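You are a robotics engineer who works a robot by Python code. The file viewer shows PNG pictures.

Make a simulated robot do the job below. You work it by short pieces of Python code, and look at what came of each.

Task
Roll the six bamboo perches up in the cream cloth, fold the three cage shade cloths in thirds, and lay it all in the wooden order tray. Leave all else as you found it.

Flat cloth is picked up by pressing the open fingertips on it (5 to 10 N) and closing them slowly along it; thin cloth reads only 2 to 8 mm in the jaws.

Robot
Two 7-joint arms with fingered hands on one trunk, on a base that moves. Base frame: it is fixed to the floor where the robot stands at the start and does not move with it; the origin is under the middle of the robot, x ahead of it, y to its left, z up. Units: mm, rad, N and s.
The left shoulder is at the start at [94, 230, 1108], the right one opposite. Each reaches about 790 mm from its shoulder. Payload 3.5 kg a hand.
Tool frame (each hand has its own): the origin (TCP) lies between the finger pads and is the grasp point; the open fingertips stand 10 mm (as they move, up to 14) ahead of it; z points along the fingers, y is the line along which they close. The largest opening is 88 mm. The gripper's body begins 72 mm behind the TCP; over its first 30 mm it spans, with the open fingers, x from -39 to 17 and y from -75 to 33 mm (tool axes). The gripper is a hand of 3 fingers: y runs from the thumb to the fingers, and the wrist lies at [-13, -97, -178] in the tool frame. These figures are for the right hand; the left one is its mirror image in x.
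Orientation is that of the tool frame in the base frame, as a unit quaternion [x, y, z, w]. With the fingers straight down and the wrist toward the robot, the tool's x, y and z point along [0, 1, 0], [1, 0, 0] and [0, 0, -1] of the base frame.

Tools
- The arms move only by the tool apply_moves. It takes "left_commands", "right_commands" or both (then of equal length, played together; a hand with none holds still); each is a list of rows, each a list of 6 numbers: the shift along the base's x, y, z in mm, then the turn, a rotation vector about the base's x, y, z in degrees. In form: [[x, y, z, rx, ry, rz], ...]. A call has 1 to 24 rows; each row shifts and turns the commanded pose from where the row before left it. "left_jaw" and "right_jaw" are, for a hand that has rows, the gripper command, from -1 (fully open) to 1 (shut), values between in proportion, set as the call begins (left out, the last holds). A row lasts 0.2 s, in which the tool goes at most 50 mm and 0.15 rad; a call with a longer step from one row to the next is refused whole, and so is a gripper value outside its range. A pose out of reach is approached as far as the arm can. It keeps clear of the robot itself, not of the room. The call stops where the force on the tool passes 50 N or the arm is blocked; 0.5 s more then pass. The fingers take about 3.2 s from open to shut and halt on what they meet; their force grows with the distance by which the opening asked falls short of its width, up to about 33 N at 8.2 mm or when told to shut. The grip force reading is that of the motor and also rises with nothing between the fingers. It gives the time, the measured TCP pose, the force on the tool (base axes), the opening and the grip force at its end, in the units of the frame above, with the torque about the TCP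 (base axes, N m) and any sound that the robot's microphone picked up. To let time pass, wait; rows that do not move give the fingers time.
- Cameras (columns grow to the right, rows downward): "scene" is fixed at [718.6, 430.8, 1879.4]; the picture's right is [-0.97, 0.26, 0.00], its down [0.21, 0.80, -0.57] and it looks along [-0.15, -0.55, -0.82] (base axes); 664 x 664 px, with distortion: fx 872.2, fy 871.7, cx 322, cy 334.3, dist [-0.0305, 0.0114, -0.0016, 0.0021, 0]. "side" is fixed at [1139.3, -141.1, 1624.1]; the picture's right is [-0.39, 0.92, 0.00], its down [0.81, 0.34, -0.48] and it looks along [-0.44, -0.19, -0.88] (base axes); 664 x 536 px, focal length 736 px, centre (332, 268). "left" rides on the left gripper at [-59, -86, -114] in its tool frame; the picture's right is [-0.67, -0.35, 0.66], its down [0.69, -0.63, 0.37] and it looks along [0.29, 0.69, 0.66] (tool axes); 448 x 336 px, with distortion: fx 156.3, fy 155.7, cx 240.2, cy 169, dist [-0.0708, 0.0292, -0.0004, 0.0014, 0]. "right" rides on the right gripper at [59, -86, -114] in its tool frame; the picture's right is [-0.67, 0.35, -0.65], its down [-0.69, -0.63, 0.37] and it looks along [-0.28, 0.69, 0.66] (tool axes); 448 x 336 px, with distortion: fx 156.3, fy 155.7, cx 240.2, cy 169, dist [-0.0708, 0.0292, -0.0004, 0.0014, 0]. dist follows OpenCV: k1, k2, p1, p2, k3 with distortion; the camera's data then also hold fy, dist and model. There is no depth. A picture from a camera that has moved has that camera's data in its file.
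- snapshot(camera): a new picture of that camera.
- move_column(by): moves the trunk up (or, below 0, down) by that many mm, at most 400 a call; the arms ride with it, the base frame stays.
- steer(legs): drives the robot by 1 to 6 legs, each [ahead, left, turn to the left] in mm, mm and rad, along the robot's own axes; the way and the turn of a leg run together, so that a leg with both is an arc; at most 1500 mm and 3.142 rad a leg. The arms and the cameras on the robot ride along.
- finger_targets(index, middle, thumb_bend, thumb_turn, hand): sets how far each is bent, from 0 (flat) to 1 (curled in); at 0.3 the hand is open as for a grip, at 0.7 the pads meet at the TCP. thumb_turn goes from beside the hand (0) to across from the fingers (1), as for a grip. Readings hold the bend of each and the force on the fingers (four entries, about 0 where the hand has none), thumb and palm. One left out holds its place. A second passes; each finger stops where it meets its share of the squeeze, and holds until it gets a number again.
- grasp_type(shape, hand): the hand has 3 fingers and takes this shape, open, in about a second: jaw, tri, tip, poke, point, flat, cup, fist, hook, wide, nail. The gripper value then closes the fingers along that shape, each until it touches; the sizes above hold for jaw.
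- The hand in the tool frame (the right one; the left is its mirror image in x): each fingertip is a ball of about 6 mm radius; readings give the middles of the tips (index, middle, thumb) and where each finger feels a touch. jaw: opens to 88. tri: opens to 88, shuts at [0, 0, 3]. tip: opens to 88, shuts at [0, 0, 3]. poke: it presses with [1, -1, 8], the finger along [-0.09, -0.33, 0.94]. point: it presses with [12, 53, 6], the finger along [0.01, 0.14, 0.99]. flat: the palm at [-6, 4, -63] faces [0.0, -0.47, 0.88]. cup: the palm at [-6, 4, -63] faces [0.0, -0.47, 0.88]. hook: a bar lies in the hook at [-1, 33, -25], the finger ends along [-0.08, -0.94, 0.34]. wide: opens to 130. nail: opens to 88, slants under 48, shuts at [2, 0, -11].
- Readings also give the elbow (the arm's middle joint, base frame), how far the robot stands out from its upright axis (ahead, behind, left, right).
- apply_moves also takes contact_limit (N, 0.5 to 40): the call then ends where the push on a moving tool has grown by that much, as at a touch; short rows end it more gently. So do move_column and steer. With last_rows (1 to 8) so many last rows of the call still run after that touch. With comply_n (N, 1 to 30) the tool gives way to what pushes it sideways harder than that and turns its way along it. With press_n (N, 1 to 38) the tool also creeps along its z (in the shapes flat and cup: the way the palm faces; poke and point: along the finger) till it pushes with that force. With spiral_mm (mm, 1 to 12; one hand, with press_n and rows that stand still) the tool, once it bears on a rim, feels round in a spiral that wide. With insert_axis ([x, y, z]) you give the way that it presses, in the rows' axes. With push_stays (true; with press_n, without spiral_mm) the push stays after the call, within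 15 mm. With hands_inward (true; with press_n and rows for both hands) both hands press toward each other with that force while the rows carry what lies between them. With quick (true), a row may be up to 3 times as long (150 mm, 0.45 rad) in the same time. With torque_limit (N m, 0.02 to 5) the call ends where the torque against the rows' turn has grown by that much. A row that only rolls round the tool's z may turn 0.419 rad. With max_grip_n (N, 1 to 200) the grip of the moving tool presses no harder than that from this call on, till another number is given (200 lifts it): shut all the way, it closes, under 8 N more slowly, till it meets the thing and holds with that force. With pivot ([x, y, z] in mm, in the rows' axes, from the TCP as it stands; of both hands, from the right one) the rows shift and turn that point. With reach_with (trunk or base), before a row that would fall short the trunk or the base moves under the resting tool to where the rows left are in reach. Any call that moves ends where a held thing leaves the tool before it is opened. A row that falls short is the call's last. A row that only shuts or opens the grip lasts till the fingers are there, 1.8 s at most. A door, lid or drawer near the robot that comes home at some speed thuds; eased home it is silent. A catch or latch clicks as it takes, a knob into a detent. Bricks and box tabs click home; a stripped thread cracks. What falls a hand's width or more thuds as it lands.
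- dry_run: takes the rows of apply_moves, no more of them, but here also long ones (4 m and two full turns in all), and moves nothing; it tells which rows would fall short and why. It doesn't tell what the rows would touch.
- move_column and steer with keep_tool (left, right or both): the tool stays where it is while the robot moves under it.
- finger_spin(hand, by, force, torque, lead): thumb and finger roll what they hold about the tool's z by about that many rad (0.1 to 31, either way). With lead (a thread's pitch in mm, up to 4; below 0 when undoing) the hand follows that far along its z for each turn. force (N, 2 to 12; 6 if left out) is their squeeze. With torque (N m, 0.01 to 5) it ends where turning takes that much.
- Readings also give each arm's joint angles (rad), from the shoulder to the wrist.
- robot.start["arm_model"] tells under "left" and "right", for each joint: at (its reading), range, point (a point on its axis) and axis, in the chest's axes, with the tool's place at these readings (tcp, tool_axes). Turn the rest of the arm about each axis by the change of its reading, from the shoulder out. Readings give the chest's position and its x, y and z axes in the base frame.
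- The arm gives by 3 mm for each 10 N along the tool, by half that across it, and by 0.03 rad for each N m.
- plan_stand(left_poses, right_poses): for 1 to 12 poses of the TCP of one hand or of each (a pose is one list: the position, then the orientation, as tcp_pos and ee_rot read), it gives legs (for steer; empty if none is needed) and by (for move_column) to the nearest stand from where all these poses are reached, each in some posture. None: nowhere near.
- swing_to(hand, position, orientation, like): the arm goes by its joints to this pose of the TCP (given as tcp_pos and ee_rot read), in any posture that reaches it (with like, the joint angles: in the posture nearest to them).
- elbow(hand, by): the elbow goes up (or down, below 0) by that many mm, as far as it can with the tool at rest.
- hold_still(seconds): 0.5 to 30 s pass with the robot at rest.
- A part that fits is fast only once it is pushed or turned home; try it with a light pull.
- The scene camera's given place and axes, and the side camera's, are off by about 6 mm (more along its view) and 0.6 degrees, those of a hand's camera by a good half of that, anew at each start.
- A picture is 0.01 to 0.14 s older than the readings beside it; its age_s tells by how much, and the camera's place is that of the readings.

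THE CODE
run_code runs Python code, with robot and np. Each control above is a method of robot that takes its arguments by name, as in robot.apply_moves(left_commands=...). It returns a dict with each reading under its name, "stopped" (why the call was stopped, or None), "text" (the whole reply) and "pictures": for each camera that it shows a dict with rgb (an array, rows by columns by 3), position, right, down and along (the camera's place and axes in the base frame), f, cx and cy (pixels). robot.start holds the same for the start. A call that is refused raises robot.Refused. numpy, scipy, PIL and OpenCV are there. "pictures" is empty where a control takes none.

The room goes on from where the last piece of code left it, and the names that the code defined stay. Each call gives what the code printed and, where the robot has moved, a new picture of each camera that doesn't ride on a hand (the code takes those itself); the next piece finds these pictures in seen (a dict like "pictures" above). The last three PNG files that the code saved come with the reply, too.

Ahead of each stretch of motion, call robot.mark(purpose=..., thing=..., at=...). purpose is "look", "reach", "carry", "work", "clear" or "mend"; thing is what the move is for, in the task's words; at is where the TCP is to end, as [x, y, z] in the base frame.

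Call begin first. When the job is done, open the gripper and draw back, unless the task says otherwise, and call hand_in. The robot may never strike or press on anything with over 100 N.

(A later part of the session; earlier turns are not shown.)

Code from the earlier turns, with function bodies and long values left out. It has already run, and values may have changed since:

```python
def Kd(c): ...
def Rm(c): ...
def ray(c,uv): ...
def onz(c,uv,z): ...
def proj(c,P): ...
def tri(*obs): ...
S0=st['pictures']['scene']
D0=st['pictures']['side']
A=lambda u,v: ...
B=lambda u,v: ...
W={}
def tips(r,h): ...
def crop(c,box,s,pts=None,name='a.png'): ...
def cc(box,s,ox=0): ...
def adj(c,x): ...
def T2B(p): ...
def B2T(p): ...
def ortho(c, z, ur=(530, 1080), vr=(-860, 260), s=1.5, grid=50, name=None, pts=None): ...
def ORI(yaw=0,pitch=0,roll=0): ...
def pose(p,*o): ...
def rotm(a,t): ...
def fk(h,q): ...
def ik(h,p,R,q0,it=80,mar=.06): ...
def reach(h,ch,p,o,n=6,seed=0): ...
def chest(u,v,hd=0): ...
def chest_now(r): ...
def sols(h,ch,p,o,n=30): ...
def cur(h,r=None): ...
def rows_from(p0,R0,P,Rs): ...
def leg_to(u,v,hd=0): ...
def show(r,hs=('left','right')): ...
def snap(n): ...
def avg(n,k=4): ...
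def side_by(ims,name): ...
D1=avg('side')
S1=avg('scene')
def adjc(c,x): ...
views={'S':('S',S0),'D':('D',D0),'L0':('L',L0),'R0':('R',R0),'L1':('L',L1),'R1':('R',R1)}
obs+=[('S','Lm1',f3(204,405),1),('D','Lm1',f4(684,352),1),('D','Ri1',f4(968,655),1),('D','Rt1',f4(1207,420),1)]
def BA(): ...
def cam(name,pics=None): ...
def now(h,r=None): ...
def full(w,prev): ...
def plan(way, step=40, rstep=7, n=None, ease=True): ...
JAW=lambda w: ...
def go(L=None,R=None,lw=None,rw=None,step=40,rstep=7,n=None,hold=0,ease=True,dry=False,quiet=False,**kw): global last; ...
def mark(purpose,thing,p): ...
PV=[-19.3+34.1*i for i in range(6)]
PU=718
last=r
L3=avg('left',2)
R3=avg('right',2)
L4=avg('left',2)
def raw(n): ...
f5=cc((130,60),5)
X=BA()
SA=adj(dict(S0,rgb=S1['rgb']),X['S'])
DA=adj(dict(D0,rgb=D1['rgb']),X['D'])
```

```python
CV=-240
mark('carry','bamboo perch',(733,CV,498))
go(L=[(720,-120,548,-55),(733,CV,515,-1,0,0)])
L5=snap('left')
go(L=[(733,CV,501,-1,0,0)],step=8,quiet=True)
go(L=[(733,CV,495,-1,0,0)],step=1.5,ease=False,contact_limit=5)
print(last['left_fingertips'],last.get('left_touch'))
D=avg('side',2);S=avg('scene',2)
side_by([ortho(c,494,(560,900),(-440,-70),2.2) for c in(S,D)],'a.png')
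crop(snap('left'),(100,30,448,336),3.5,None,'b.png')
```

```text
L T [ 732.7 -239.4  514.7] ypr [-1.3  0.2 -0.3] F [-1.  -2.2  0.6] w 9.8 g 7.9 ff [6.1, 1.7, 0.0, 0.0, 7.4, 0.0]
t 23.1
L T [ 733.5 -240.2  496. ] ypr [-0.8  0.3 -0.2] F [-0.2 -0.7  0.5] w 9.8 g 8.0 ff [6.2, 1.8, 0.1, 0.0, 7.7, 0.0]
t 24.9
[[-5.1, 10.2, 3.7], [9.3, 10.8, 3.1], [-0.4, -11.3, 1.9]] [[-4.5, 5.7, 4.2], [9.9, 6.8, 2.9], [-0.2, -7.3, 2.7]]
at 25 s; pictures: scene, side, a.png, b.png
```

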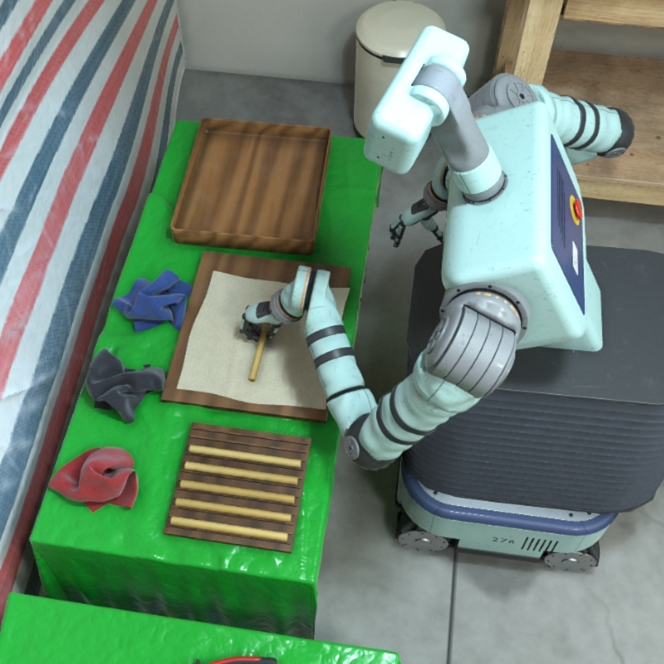

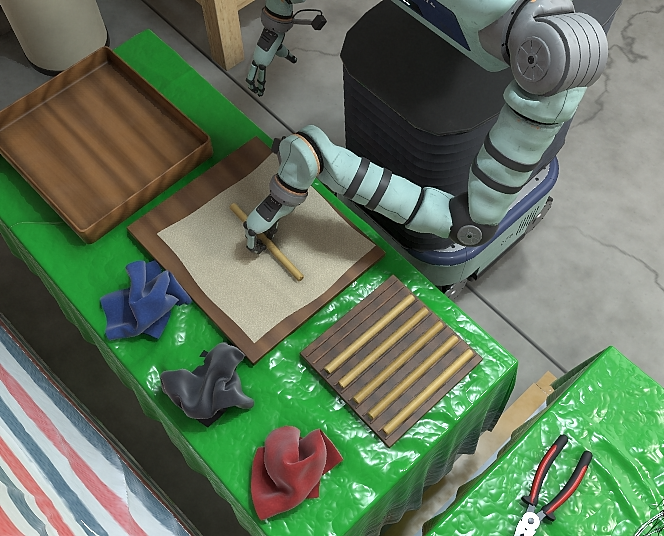

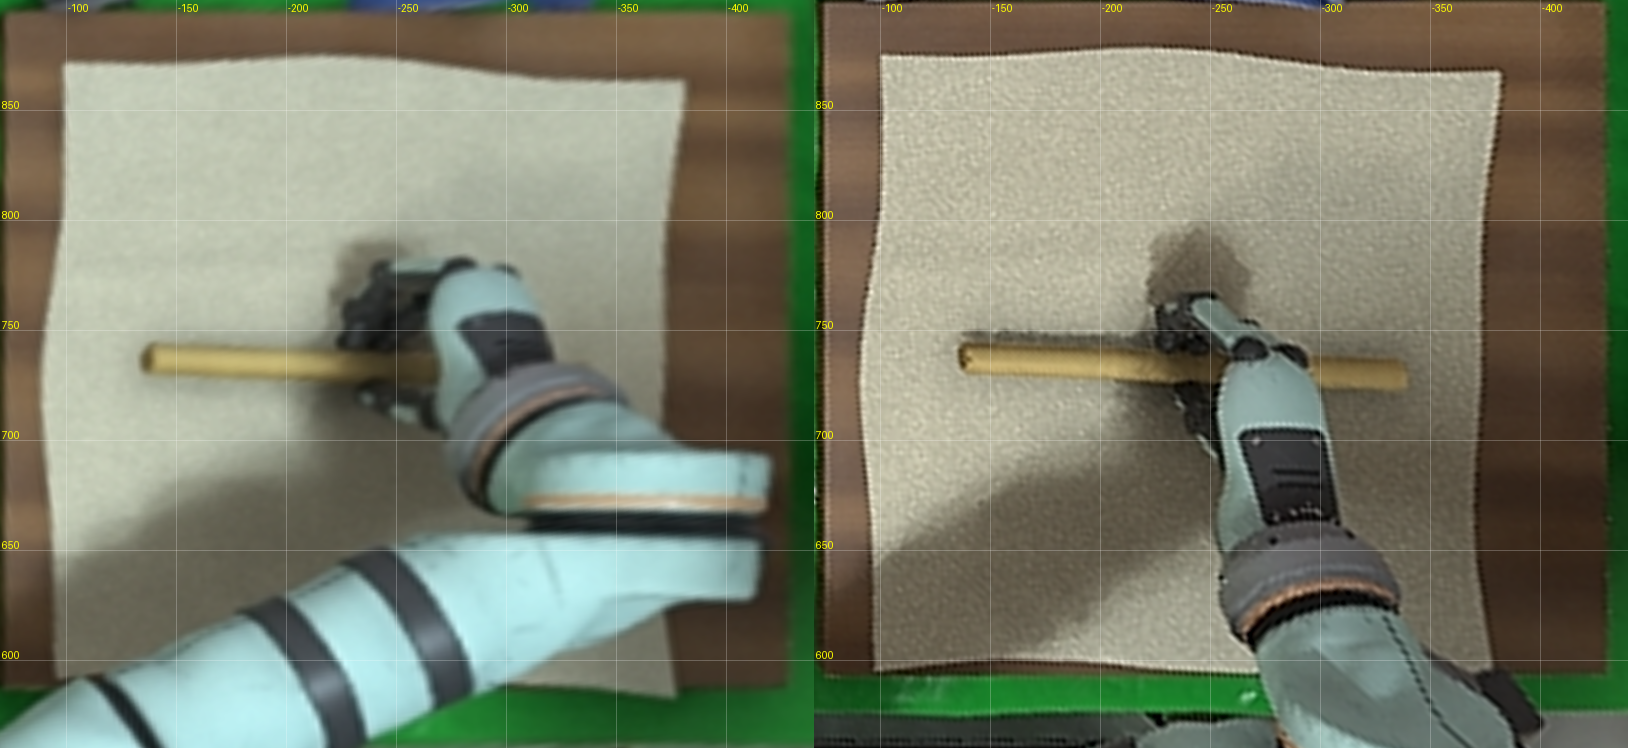

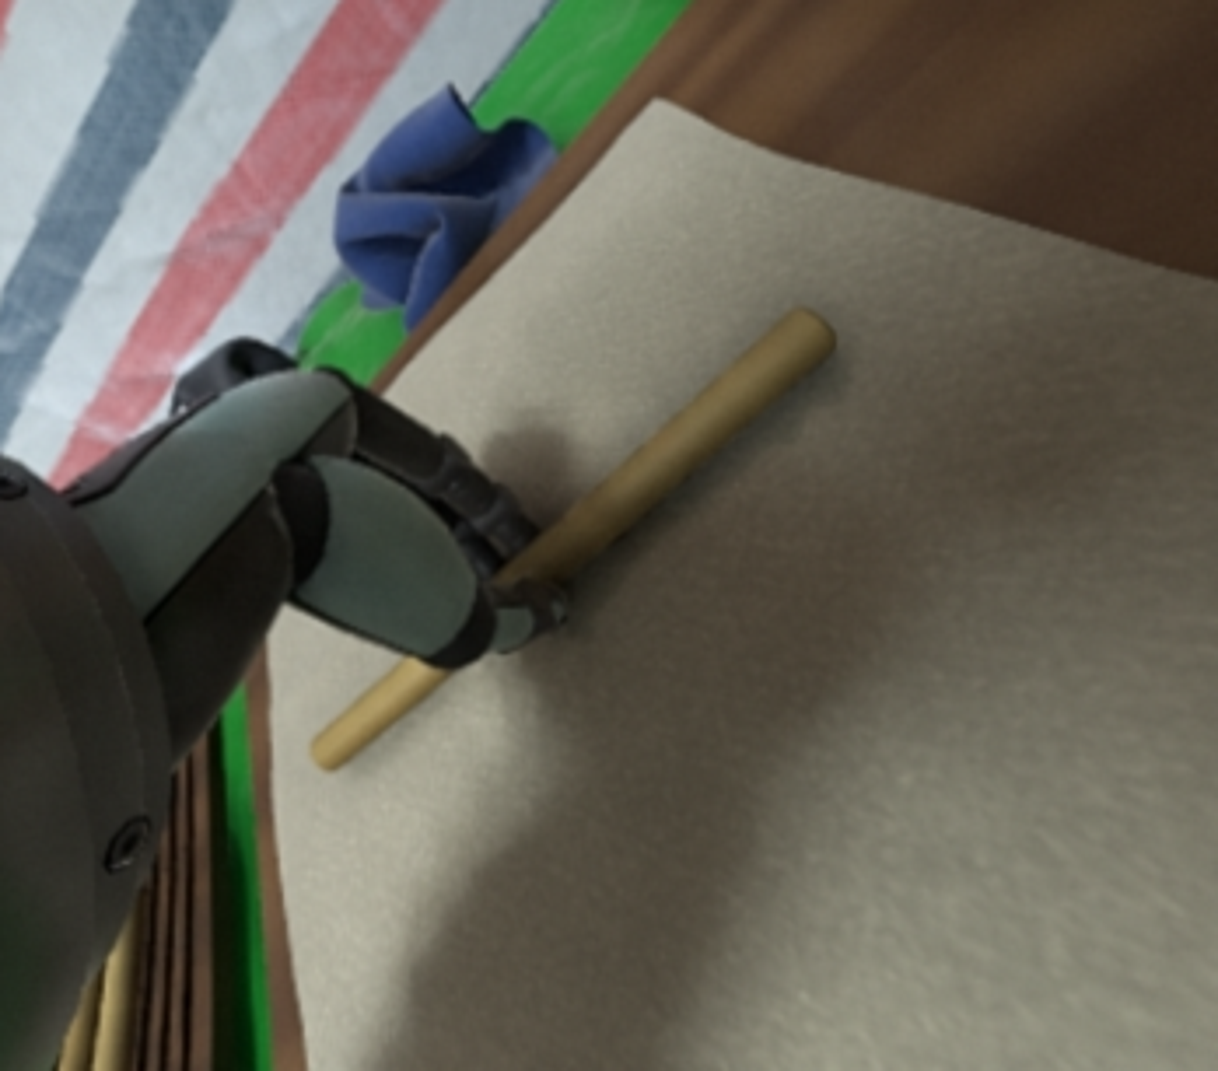

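```python
go(L=[(733,CV,492,-1,0,0)],step=1.3,ease=False,contact_limit=5,hold=2)
print(last.get('left_mean force'),last['left_fingertips'],last.get('left_touch'))
```

```text
STOPPED: stopped in row 4 (left hand): the force on the tool changed by as much as was asked; the commanded pose now lies on the row's line, as far along as the tool got
L T [ 733.4 -240.   494.8] ypr [-1.3 -0.2 -0.1] F [ 0.2  0.5 -0.2] w 7.8 g 7.7 ff [0.5, 0.0, 0.0, 0.0, 0.0, 0.2]
t 26.3
None [[-4.7, 4.1, 1.4], [9.3, 8.1, 1.9], [0.2, -4.1, -0.6]] [[-4.5, 7.3, -12.6], None, None]
at 26 s; pictures: scene, side
```

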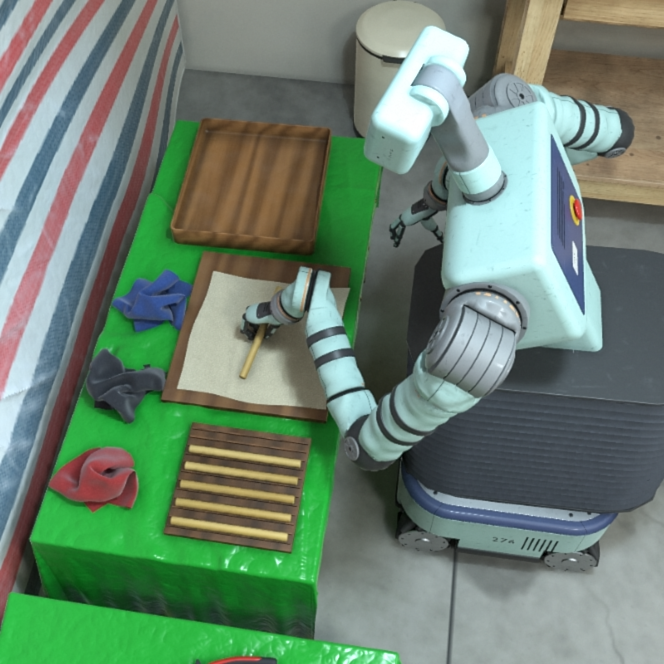

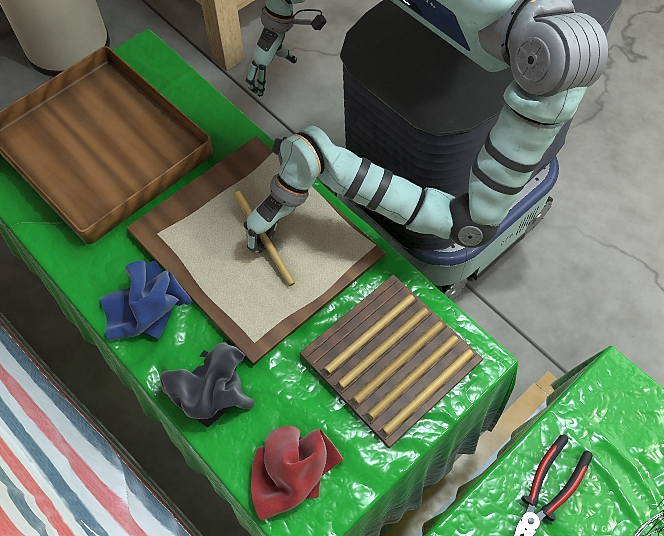

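```python
D=avg('side',2);S=avg('scene',2)
side_by([ortho(c,500,(620,840),(-400,-80),2.5) for c in(S,D)],'a.png')
L6=snap('left');crop(L6,(130,60,400,300),4,None,'b.png')
```

```text
at 26 s; pictures: a.png, b.png
```

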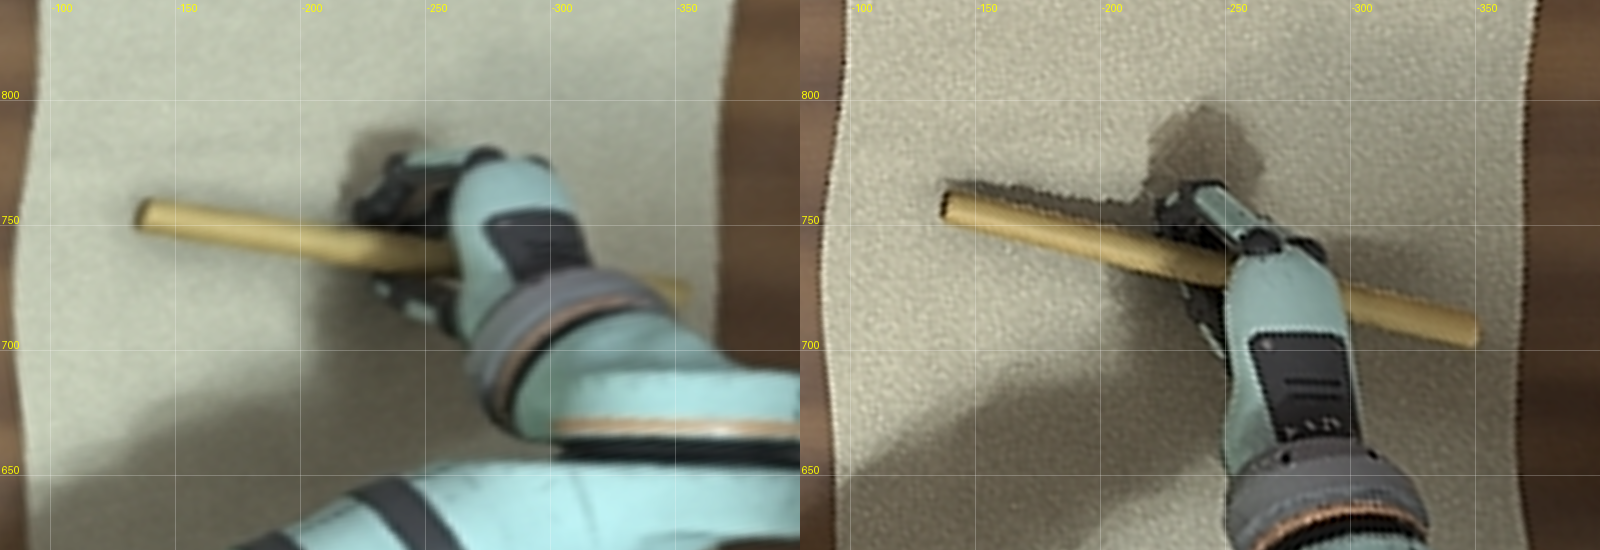

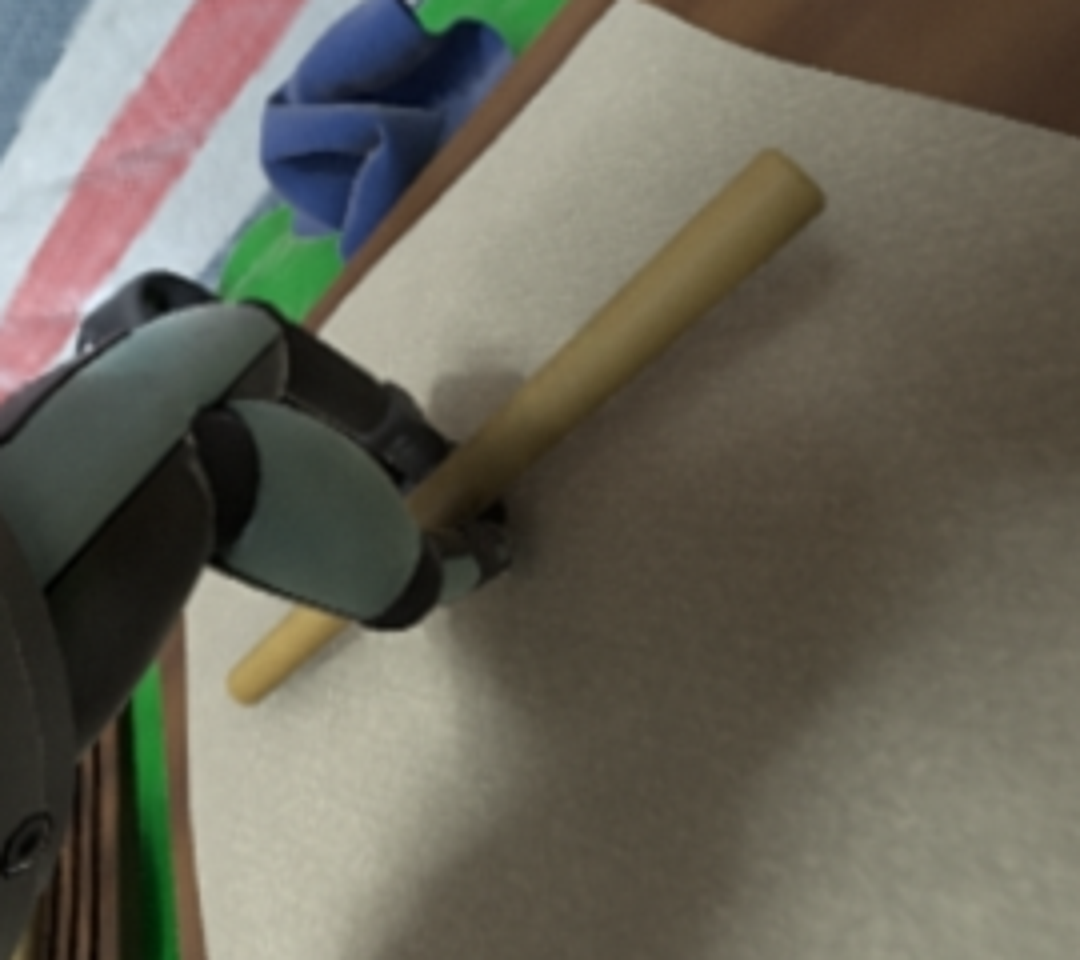

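```python
mark('mend','bamboo perch',(733,CV,497))
go(L=[(733,CV,497,-1,0,0)],lw=19,n=1,hold=4)
print(last['left_fingertips'],last.get('left_touch'))
D=avg('side',2);S=avg('scene',2)
side_by([ortho(c,493,(620,840),(-400,-80),2.5) for c in(S,D)],'a.png')
L6=snap('left');crop(L6,(130,60,400,300),4,None,'b.png')
```

```text
L T [ 732.9 -239.8  497.3] ypr [-0.8 -0.1 -0.1] F [-0.1  0.6  0.1] w 18.2 g 0.1 ff [0.0, 0.0, 0.0, 0.1, 0.1, 0.0]
t 27.3
[[-5.3, 15.9, 3.2], [9.7, 15.5, 3.4], [-0.3, -16.1, 3.1]] None
at 27 s; pictures: scene, side, a.png, b.png
```

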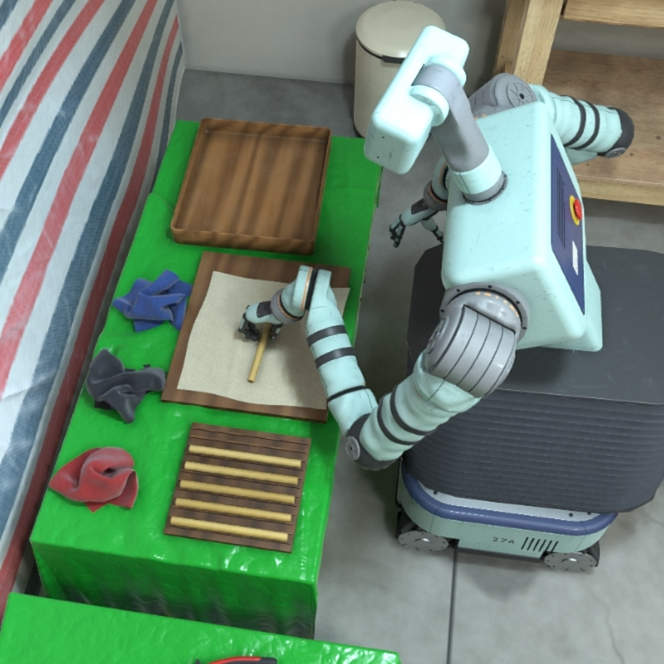

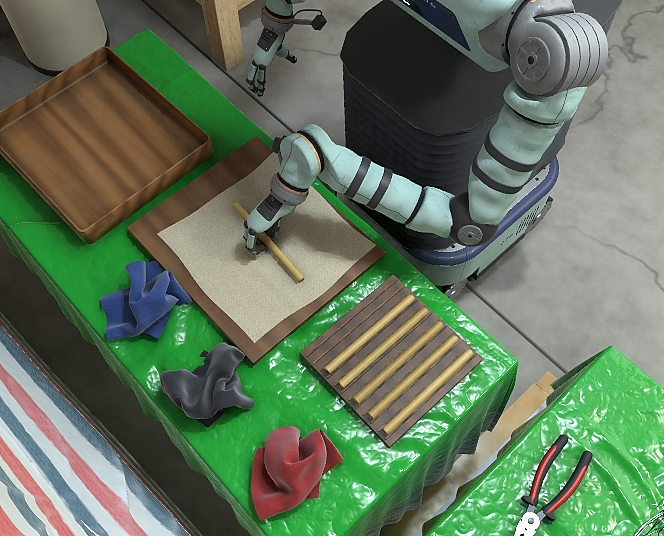

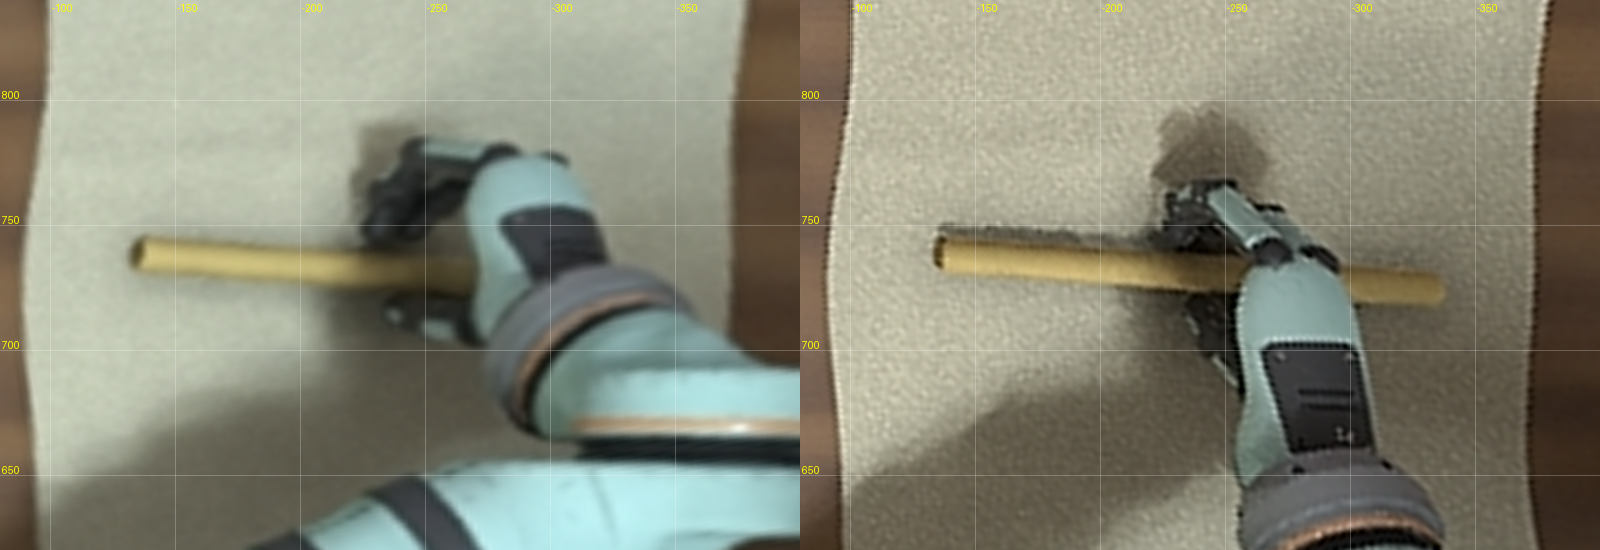

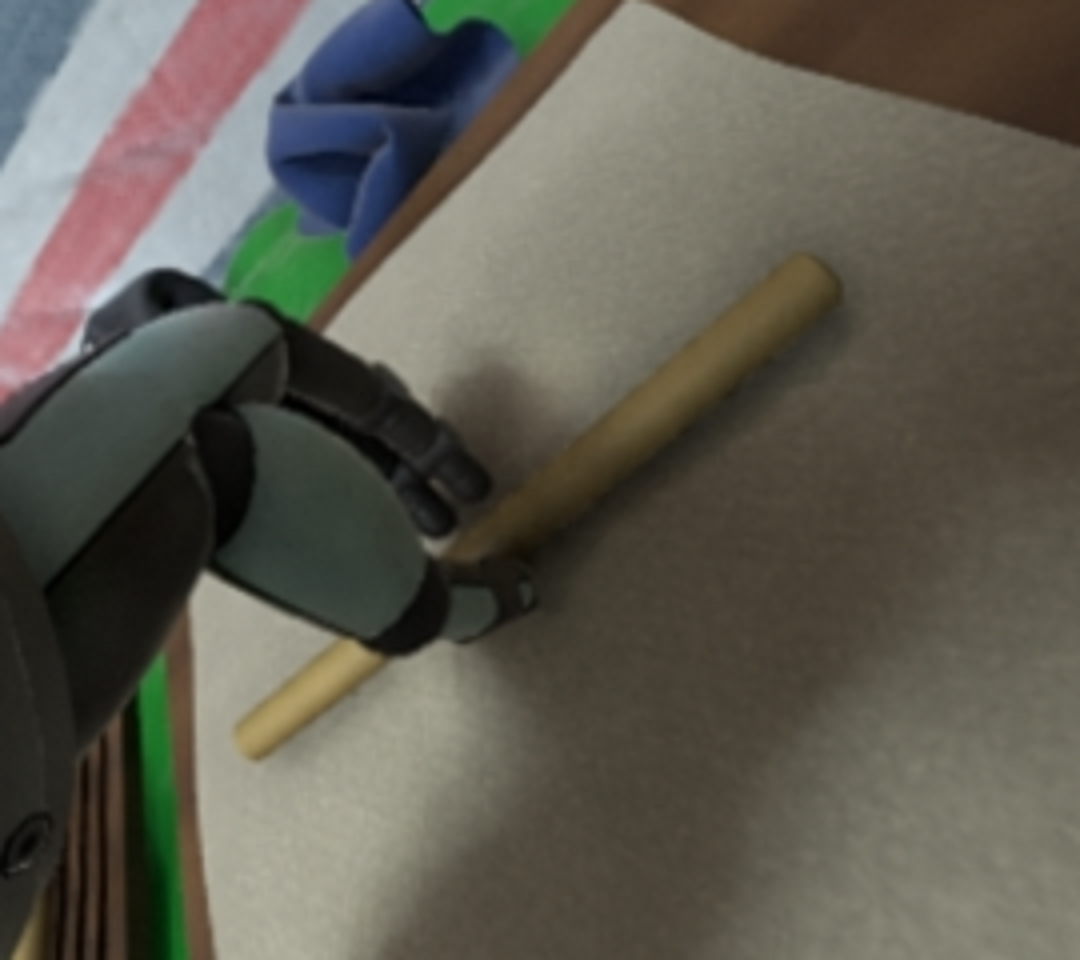

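```python
PV=[-18.7+34.15*i for i in range(6)];PU=719
def fetch(i,zc=528):
    mark('reach','bamboo perch',(PU,PV[i],495));p=now('left')
    ok=go(L=[(p[0],p[1],zc,p[3],0,0),(PU,(CV+PV[i])/2,zc+12,-45),(PU,PV[i],522,-90.6),(PU,PV[i],505,-90.6)],lw=21,quiet=True)
    ok=ok and go(L=[(PU,PV[i],495,-90.6,0,0)],step=5,quiet=True)
    if not ok:return False
    f=last['left_finger forces'];print('down',now('left'),f)
    if max(f)>5:return False
    go(L=[(PU,PV[i],495,-90.6,0,0)],lw=0,n=1,hold=3,max_grip_n=8,ease=False);print(last.get('left_touch'))
    return 7<last['left_gripper_width']<15
def lay(u,z=496.7,yaw=-1.5,v=None,zc=540,w=19,rel=True):
    v=CV+2 if v is None else v
    mark('carry','bamboo perch',(u,v,z));p=now('left')
    ok=go(L=[(p[0],p[1],522,p[3],0,0),((p[0]+u)/2,(p[1]+v)/2,zc+8,-45),(u,v,z+32,yaw),(u,v,z+16,yaw)],quiet=True)
    print('over',now('left'),last['left_gripper_width'],last.get('left_touch'))
    if not ok or not rel:return ok
    ok=go(L=[(u,v,z,yaw,0,0)],step=6)
    if ok: go(L=[(u,v,z,yaw,0,0)],lw=w,n=1,hold=2,ease=False)
    return ok
def look(z=493,ur=(620,840),vr=(-400,-80),s=2.5,name='a.png',k=2,grid=50):
    global S,D
    D=avg('side',k);S=avg('scene',k);side_by([ortho(c,z,ur,vr,s,grid) for c in(S,D)],name)
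if fetch(1): lay(701)
look()
```

```text
down [718.5  15.2 494.7 -90.4  -0.2   0. ] [0.0, 0.0, 0.0, 0.1, 0.1, 0.1]
L T [719.6  15.3 495.8] ypr [-90.5   0.4   0. ] F [ 0.7  3.1 -0.2] w 8.1 g 8.1 ff [5.2, 3.0, 0.1, 0.0, 8.5, 0.1]
t 33.9
[[-4.3, 6.3, 3.5], [11.1, 6.3, 7.6], [0.5, -6.5, 4.6]]
over [ 701.  -238.5  512.    -1.5   -0.1   -0.3] 8.7 [[-4.8, 6.3, 4.2], [10.6, 5.2, 4.9], [-0.1, -7.0, 3.9]]
L T [ 700.6 -238.3  498. ] ypr [-1.5 -0.   0.3] F [0.5 0.  3.2] w 8.7 g 8.2 ff [5.5, 3.4, 0.0, 0.1, 8.3, 0.0]
t 38.6
L T [ 700.9 -237.8  495.5] ypr [-1.5  0.1  0.2] F [0.  1.  0.5] w 19.9 g 0.0 ff [0.0, 0.4, 0.0, 0.1, 0.0, 0.0]
t 39.7
at 40 s; pictures: scene, side, a.png
```

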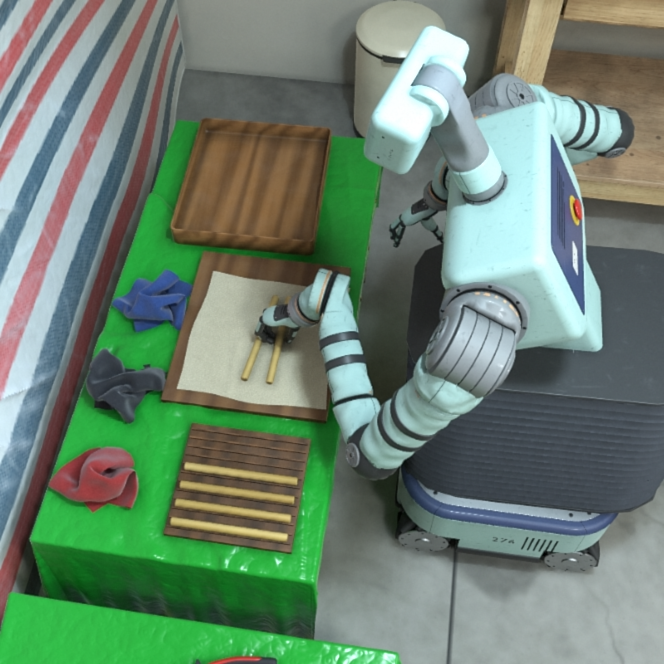

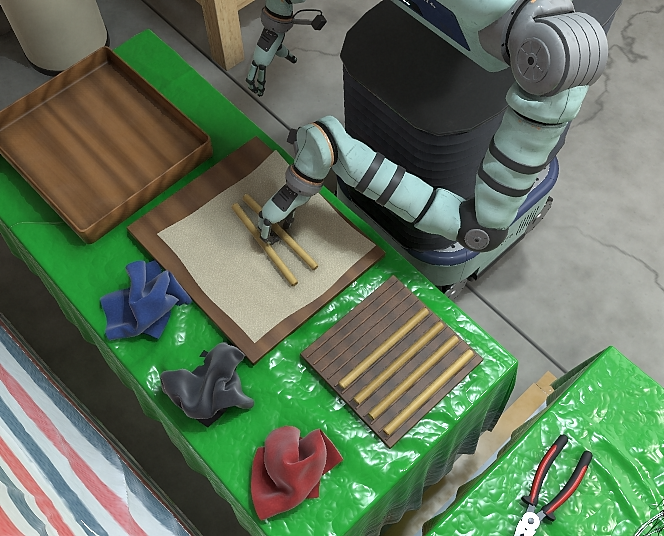

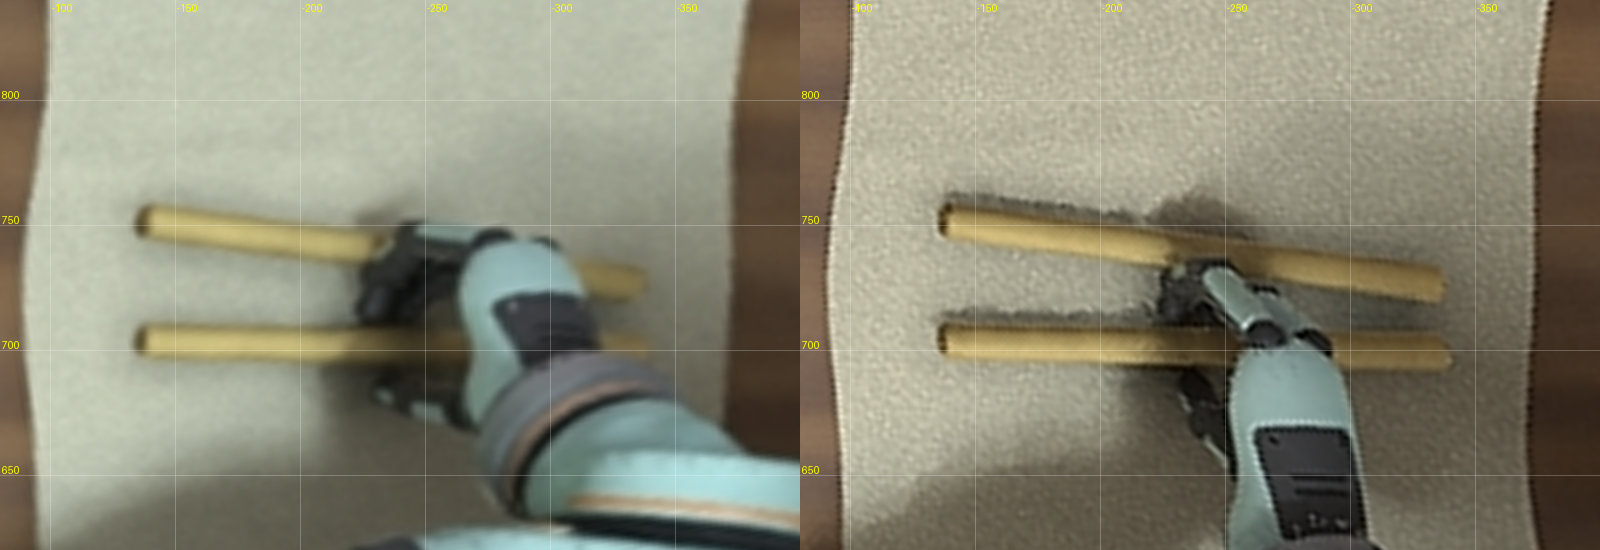

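```python
CMD={}
_cur=cur
def cur(h,r=None):
    if r is None and h in CMD: return T2B(CMD[h][:3]),ORI(*CMD[h][3:])
    return _cur(h,r)
_now=now
def now(h,r=None):
    if r is None and h in CMD: return CMD[h].copy()
    return _now(h,r)
def meas(h): return _now(h,last)
def go(L=None,R=None,lw=None,rw=None,step=40,rstep=7,n=None,hold=0,ease=True,dry=False,quiet=False,**kw):
    global last
    way={h:w for h,w in(('left',L),('right',R)) if w is not None}
    rows=plan(way,step,rstep,n,ease)
    for h in rows: rows[h]+=[[0]*6]*hold
    N=len(next(iter(rows.values())))
    if dry:
        print(N,robot.dry_run(**{h+'_commands':r[:24] for h,r in rows.items()})['text']);return
    end={}
    for h,ws in way.items():
        a=now(h)
        for w in ws:a=full(w,a)
        end[h]=a
    for i in range(0,N,24):
        a={h+'_commands':r[i:i+24] for h,r in rows.items()}
        if lw is not None:a['left_jaw']=JAW(lw)
        if rw is not None:a['right_jaw']=JAW(rw)
        last=robot.apply_moves(**a,**kw)
        bad=bool(last['stopped'] or 'short' in last['text'])
        if bad:break
    for h in way:
        if bad or 'press_n' in kw or 'comply_n' in kw or np.linalg.norm(end[h][:3]-meas(h)[:3])>6: CMD.pop(h,None)
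        else: CMD[h]=end[h]
    if not quiet or bad: show(last,tuple(way))
    return not bad
if fetch(2) and lay(669,z=497.3) and fetch(3): lay(772,z=497.3,yaw=-2.5)
look()
```

```text
down [719.   49.6 495.  -90.6   0.    0. ] [0.0, 0.0, 0.0, 0.0, 0.0, 0.0]
L T [719.   49.9 495.5] ypr [-91.   -0.4  -0.3] F [-0.7 -0.3 -0.2] w 8.7 g 8.4 ff [4.6, 4.5, 0.0, 0.0, 6.3, 0.1]
t 47.0
[[-5.5, 6.0, 4.7], [10.4, 7.4, 7.7], [1.3, -6.6, 3.8]]
STOPPED: stopped in row 3 (left hand): the held thing left the tool; the commanded pose is now the measured one
L T [717.5  40.8 531.2] ypr [-88.   -0.1  -0.3] F [ 0.1  2.1 -2.3] w 0.8 g 0.1 ff [0.0, 0.0, 0.0, 0.1, 0.0, 0.0]
t 47.9
over [717.5  40.8 531.2 -88.   -0.1  -0.3] 0.8 None
at 48 s; pictures: scene, side, a.png
```

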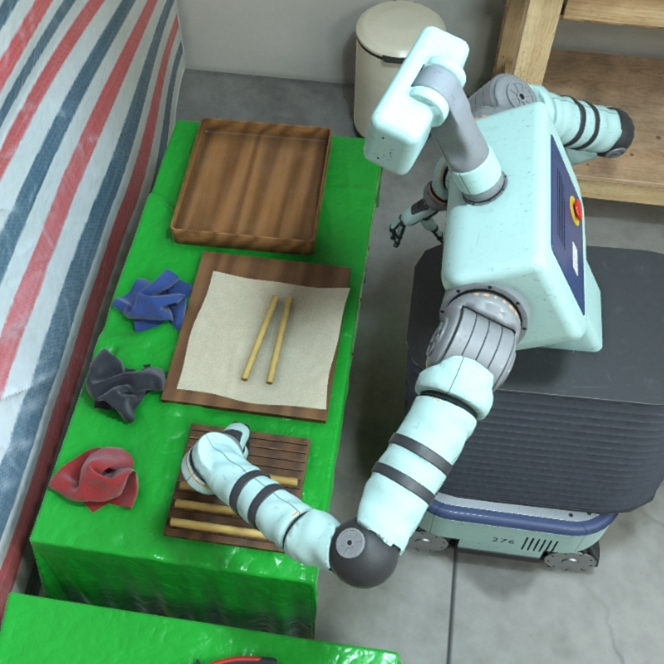

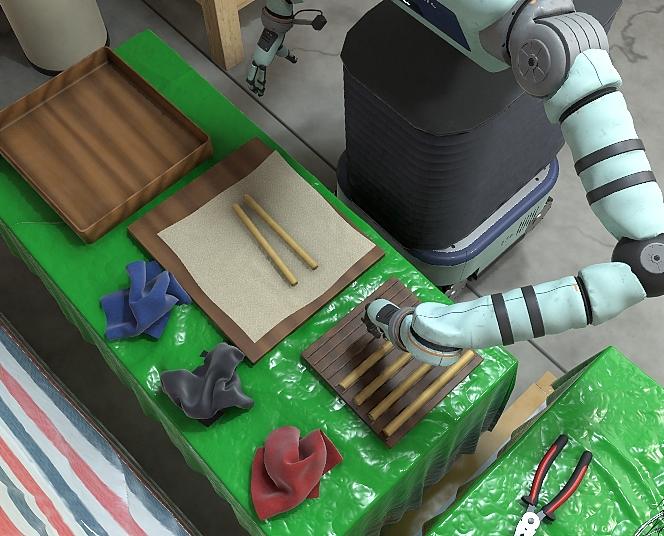

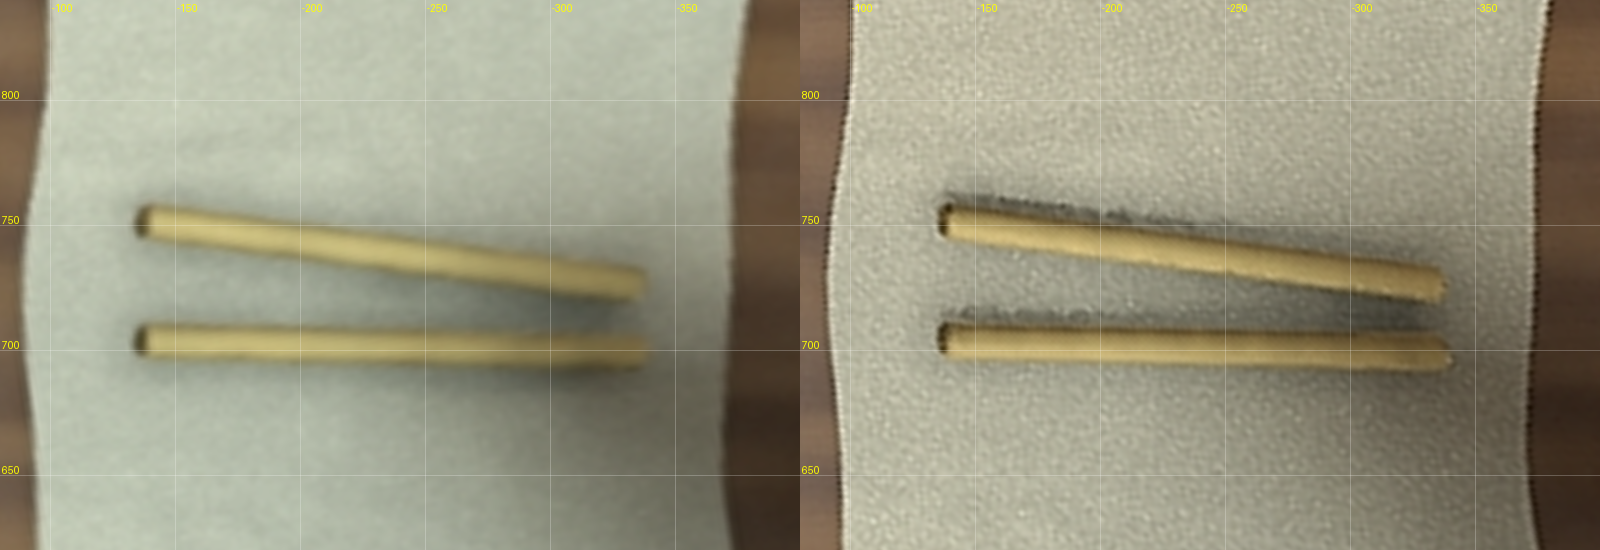

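```python
L7=snap('left');crop(L7,(0,0,448,336),3,proj(L7,T2B([(u,v+(718-u)*.0105,490) for v in PV[2:] for u in(619,669,719,769,819)])),'b.png')
look(490,(590,850),(-60,190),3.2,grid=25)
```

```text
at 48 s; pictures: b.png, a.png
```

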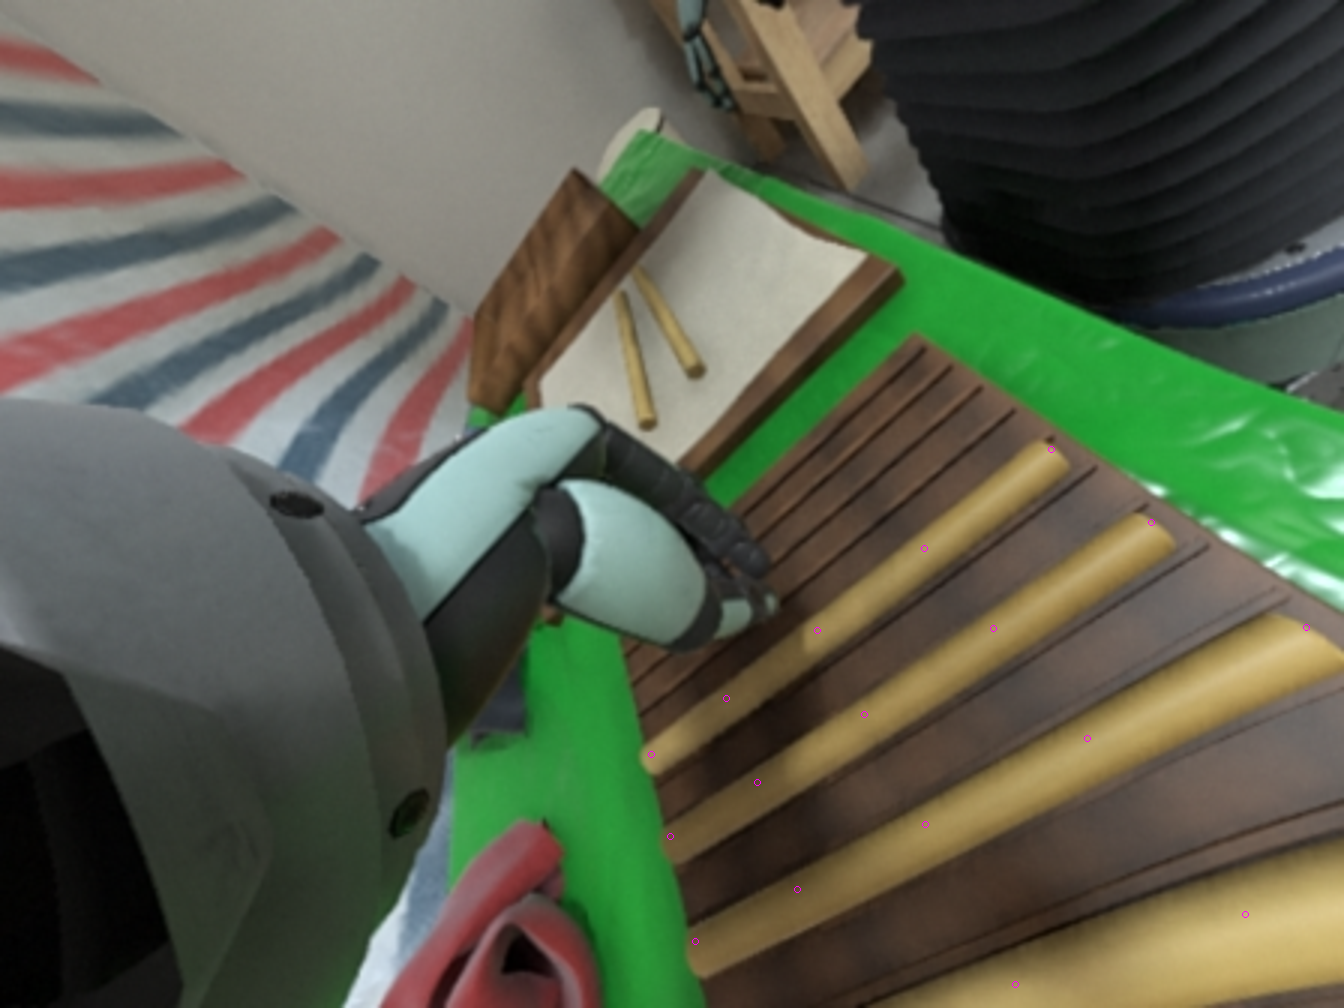

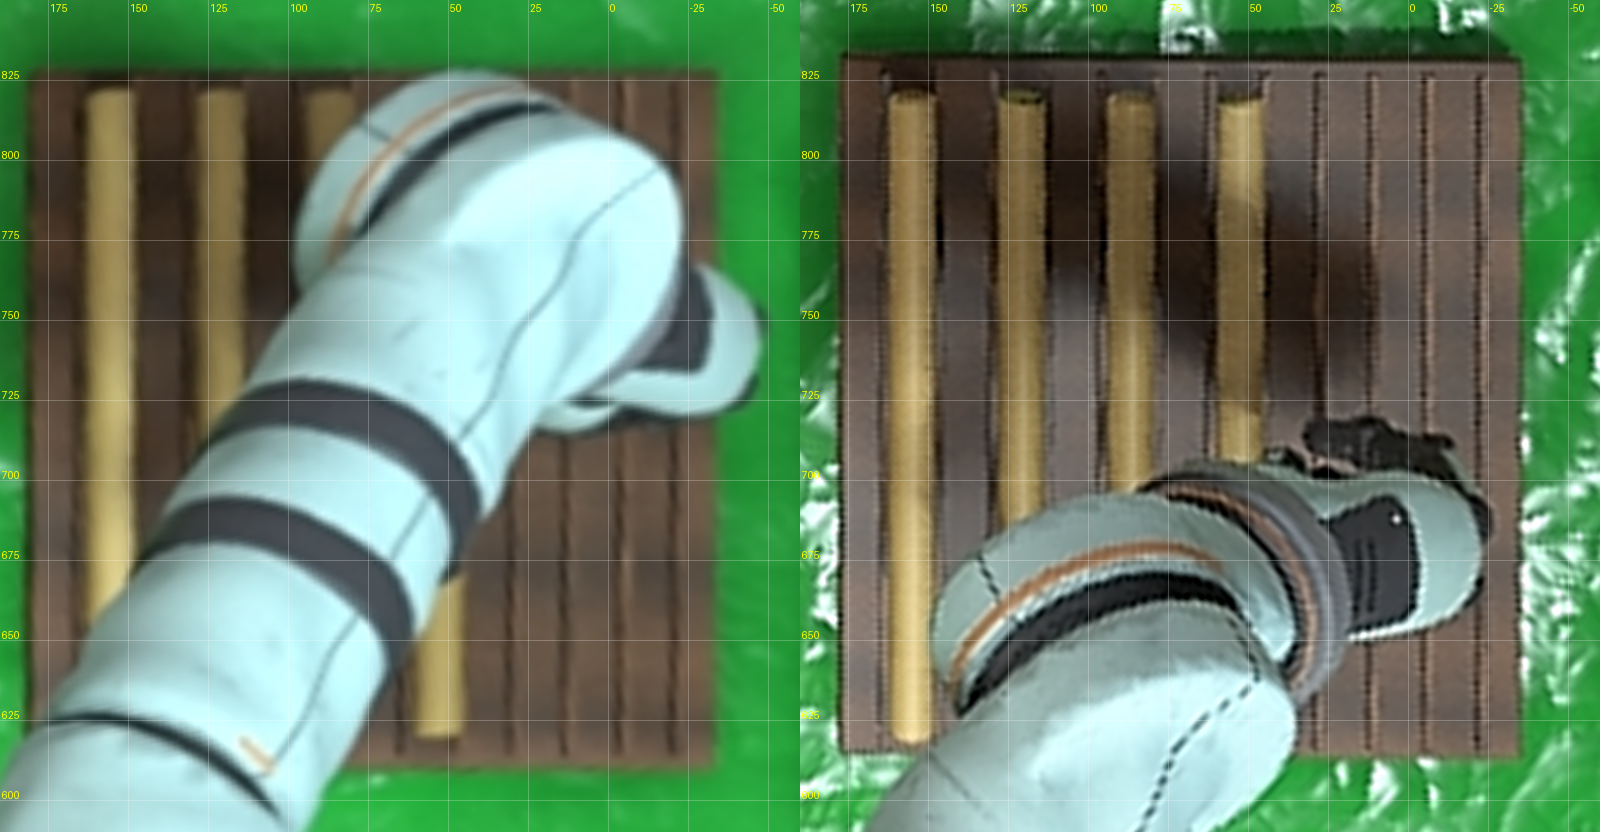

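```python
PV=[-16.2+34.15*i for i in range(6)]
def pinch(i,z=493):
    ok=go(L=[(PU,PV[i],z,-90.3,0,0)],step=5,quiet=True)
    if not ok:return False
    f=last['left_finger forces'];print('down',meas('left'),f,last.get('left_touch'))
    if max(f)>9:return False
    go(L=[(PU,PV[i],z,-90.3,0,0)],lw=0,n=1,hold=3,max_grip_n=7,ease=False);print(last.get('left_touch'))
    return 9<last['left_gripper_width']<15
def fetch(i,zc=528):
    mark('reach','bamboo perch',(PU,PV[i],493));p=now('left')
    ok=go(L=[(p[0],p[1],zc,p[3],0,0),(PU,(CV+PV[i])/2,zc+12,-45),(PU,PV[i],522,-90.3),(PU,PV[i],505,-90.3)],lw=21,quiet=True)
    return ok and pinch(i)
mark('mend','bamboo perch',(PU,PV[2],493))
go(L=[(PU,PV[2],518,-90.3,0,0),(PU,PV[2],506,-90.3,0,0)],lw=21,step=8)
ok=pinch(2);print(ok)
if ok: ok=lay(669,z=496)
look()
```

```text
L T [718.5  52.1 506.1] ypr [-90.2  -0.2  -0.1] F [0.2 3.5 0.7] w 20.2 g 0.1 ff [0.1, 0.0, 0.0, 0.0, 0.1, 0.0]
t 49.2
down [718.7  51.5 493.3 -90.2  -0.2  -0.1] [0.0, 0.1, 0.0, 0.0, 0.0, 0.0] None
L T [718.8  51.3 494.5] ypr [-90.2  -0.4  -0. ] F [0.2 0.2 0.4] w 12.0 g 7.3 ff [3.1, 5.0, 0.0, 0.0, 5.5, 0.0]
t 51.6
[[-6.3, 6.5, 3.5], [11.0, 8.5, 7.4], [0.2, -5.2, 3.4]]
True
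over [ 669.  -238.   512.    -1.5    0.     0. ] 11.5 [[-4.7, 6.9, 3.0], [9.5, 5.8, 2.8], [-0.7, -6.5, 3.4]]
L T [ 668.9 -238.4  496.5] ypr [-1.7 -0.1  0.1] F [-0.4  0.6  1.3] w 10.9 g 7.1 ff [3.0, 3.0, 0.0, 0.0, 5.7, 0.0]
t 57.1
L T [ 668.6 -238.3  496.3] ypr [-1.7 -0.1  0.1] F [-1.3  0.1  0.7] w 16.8 g 0.1 ff [0.0, 0.6, 0.0, 0.0, 0.0, 0.0]
t 58.4
at 58 s; pictures: scene, side, a.png
```

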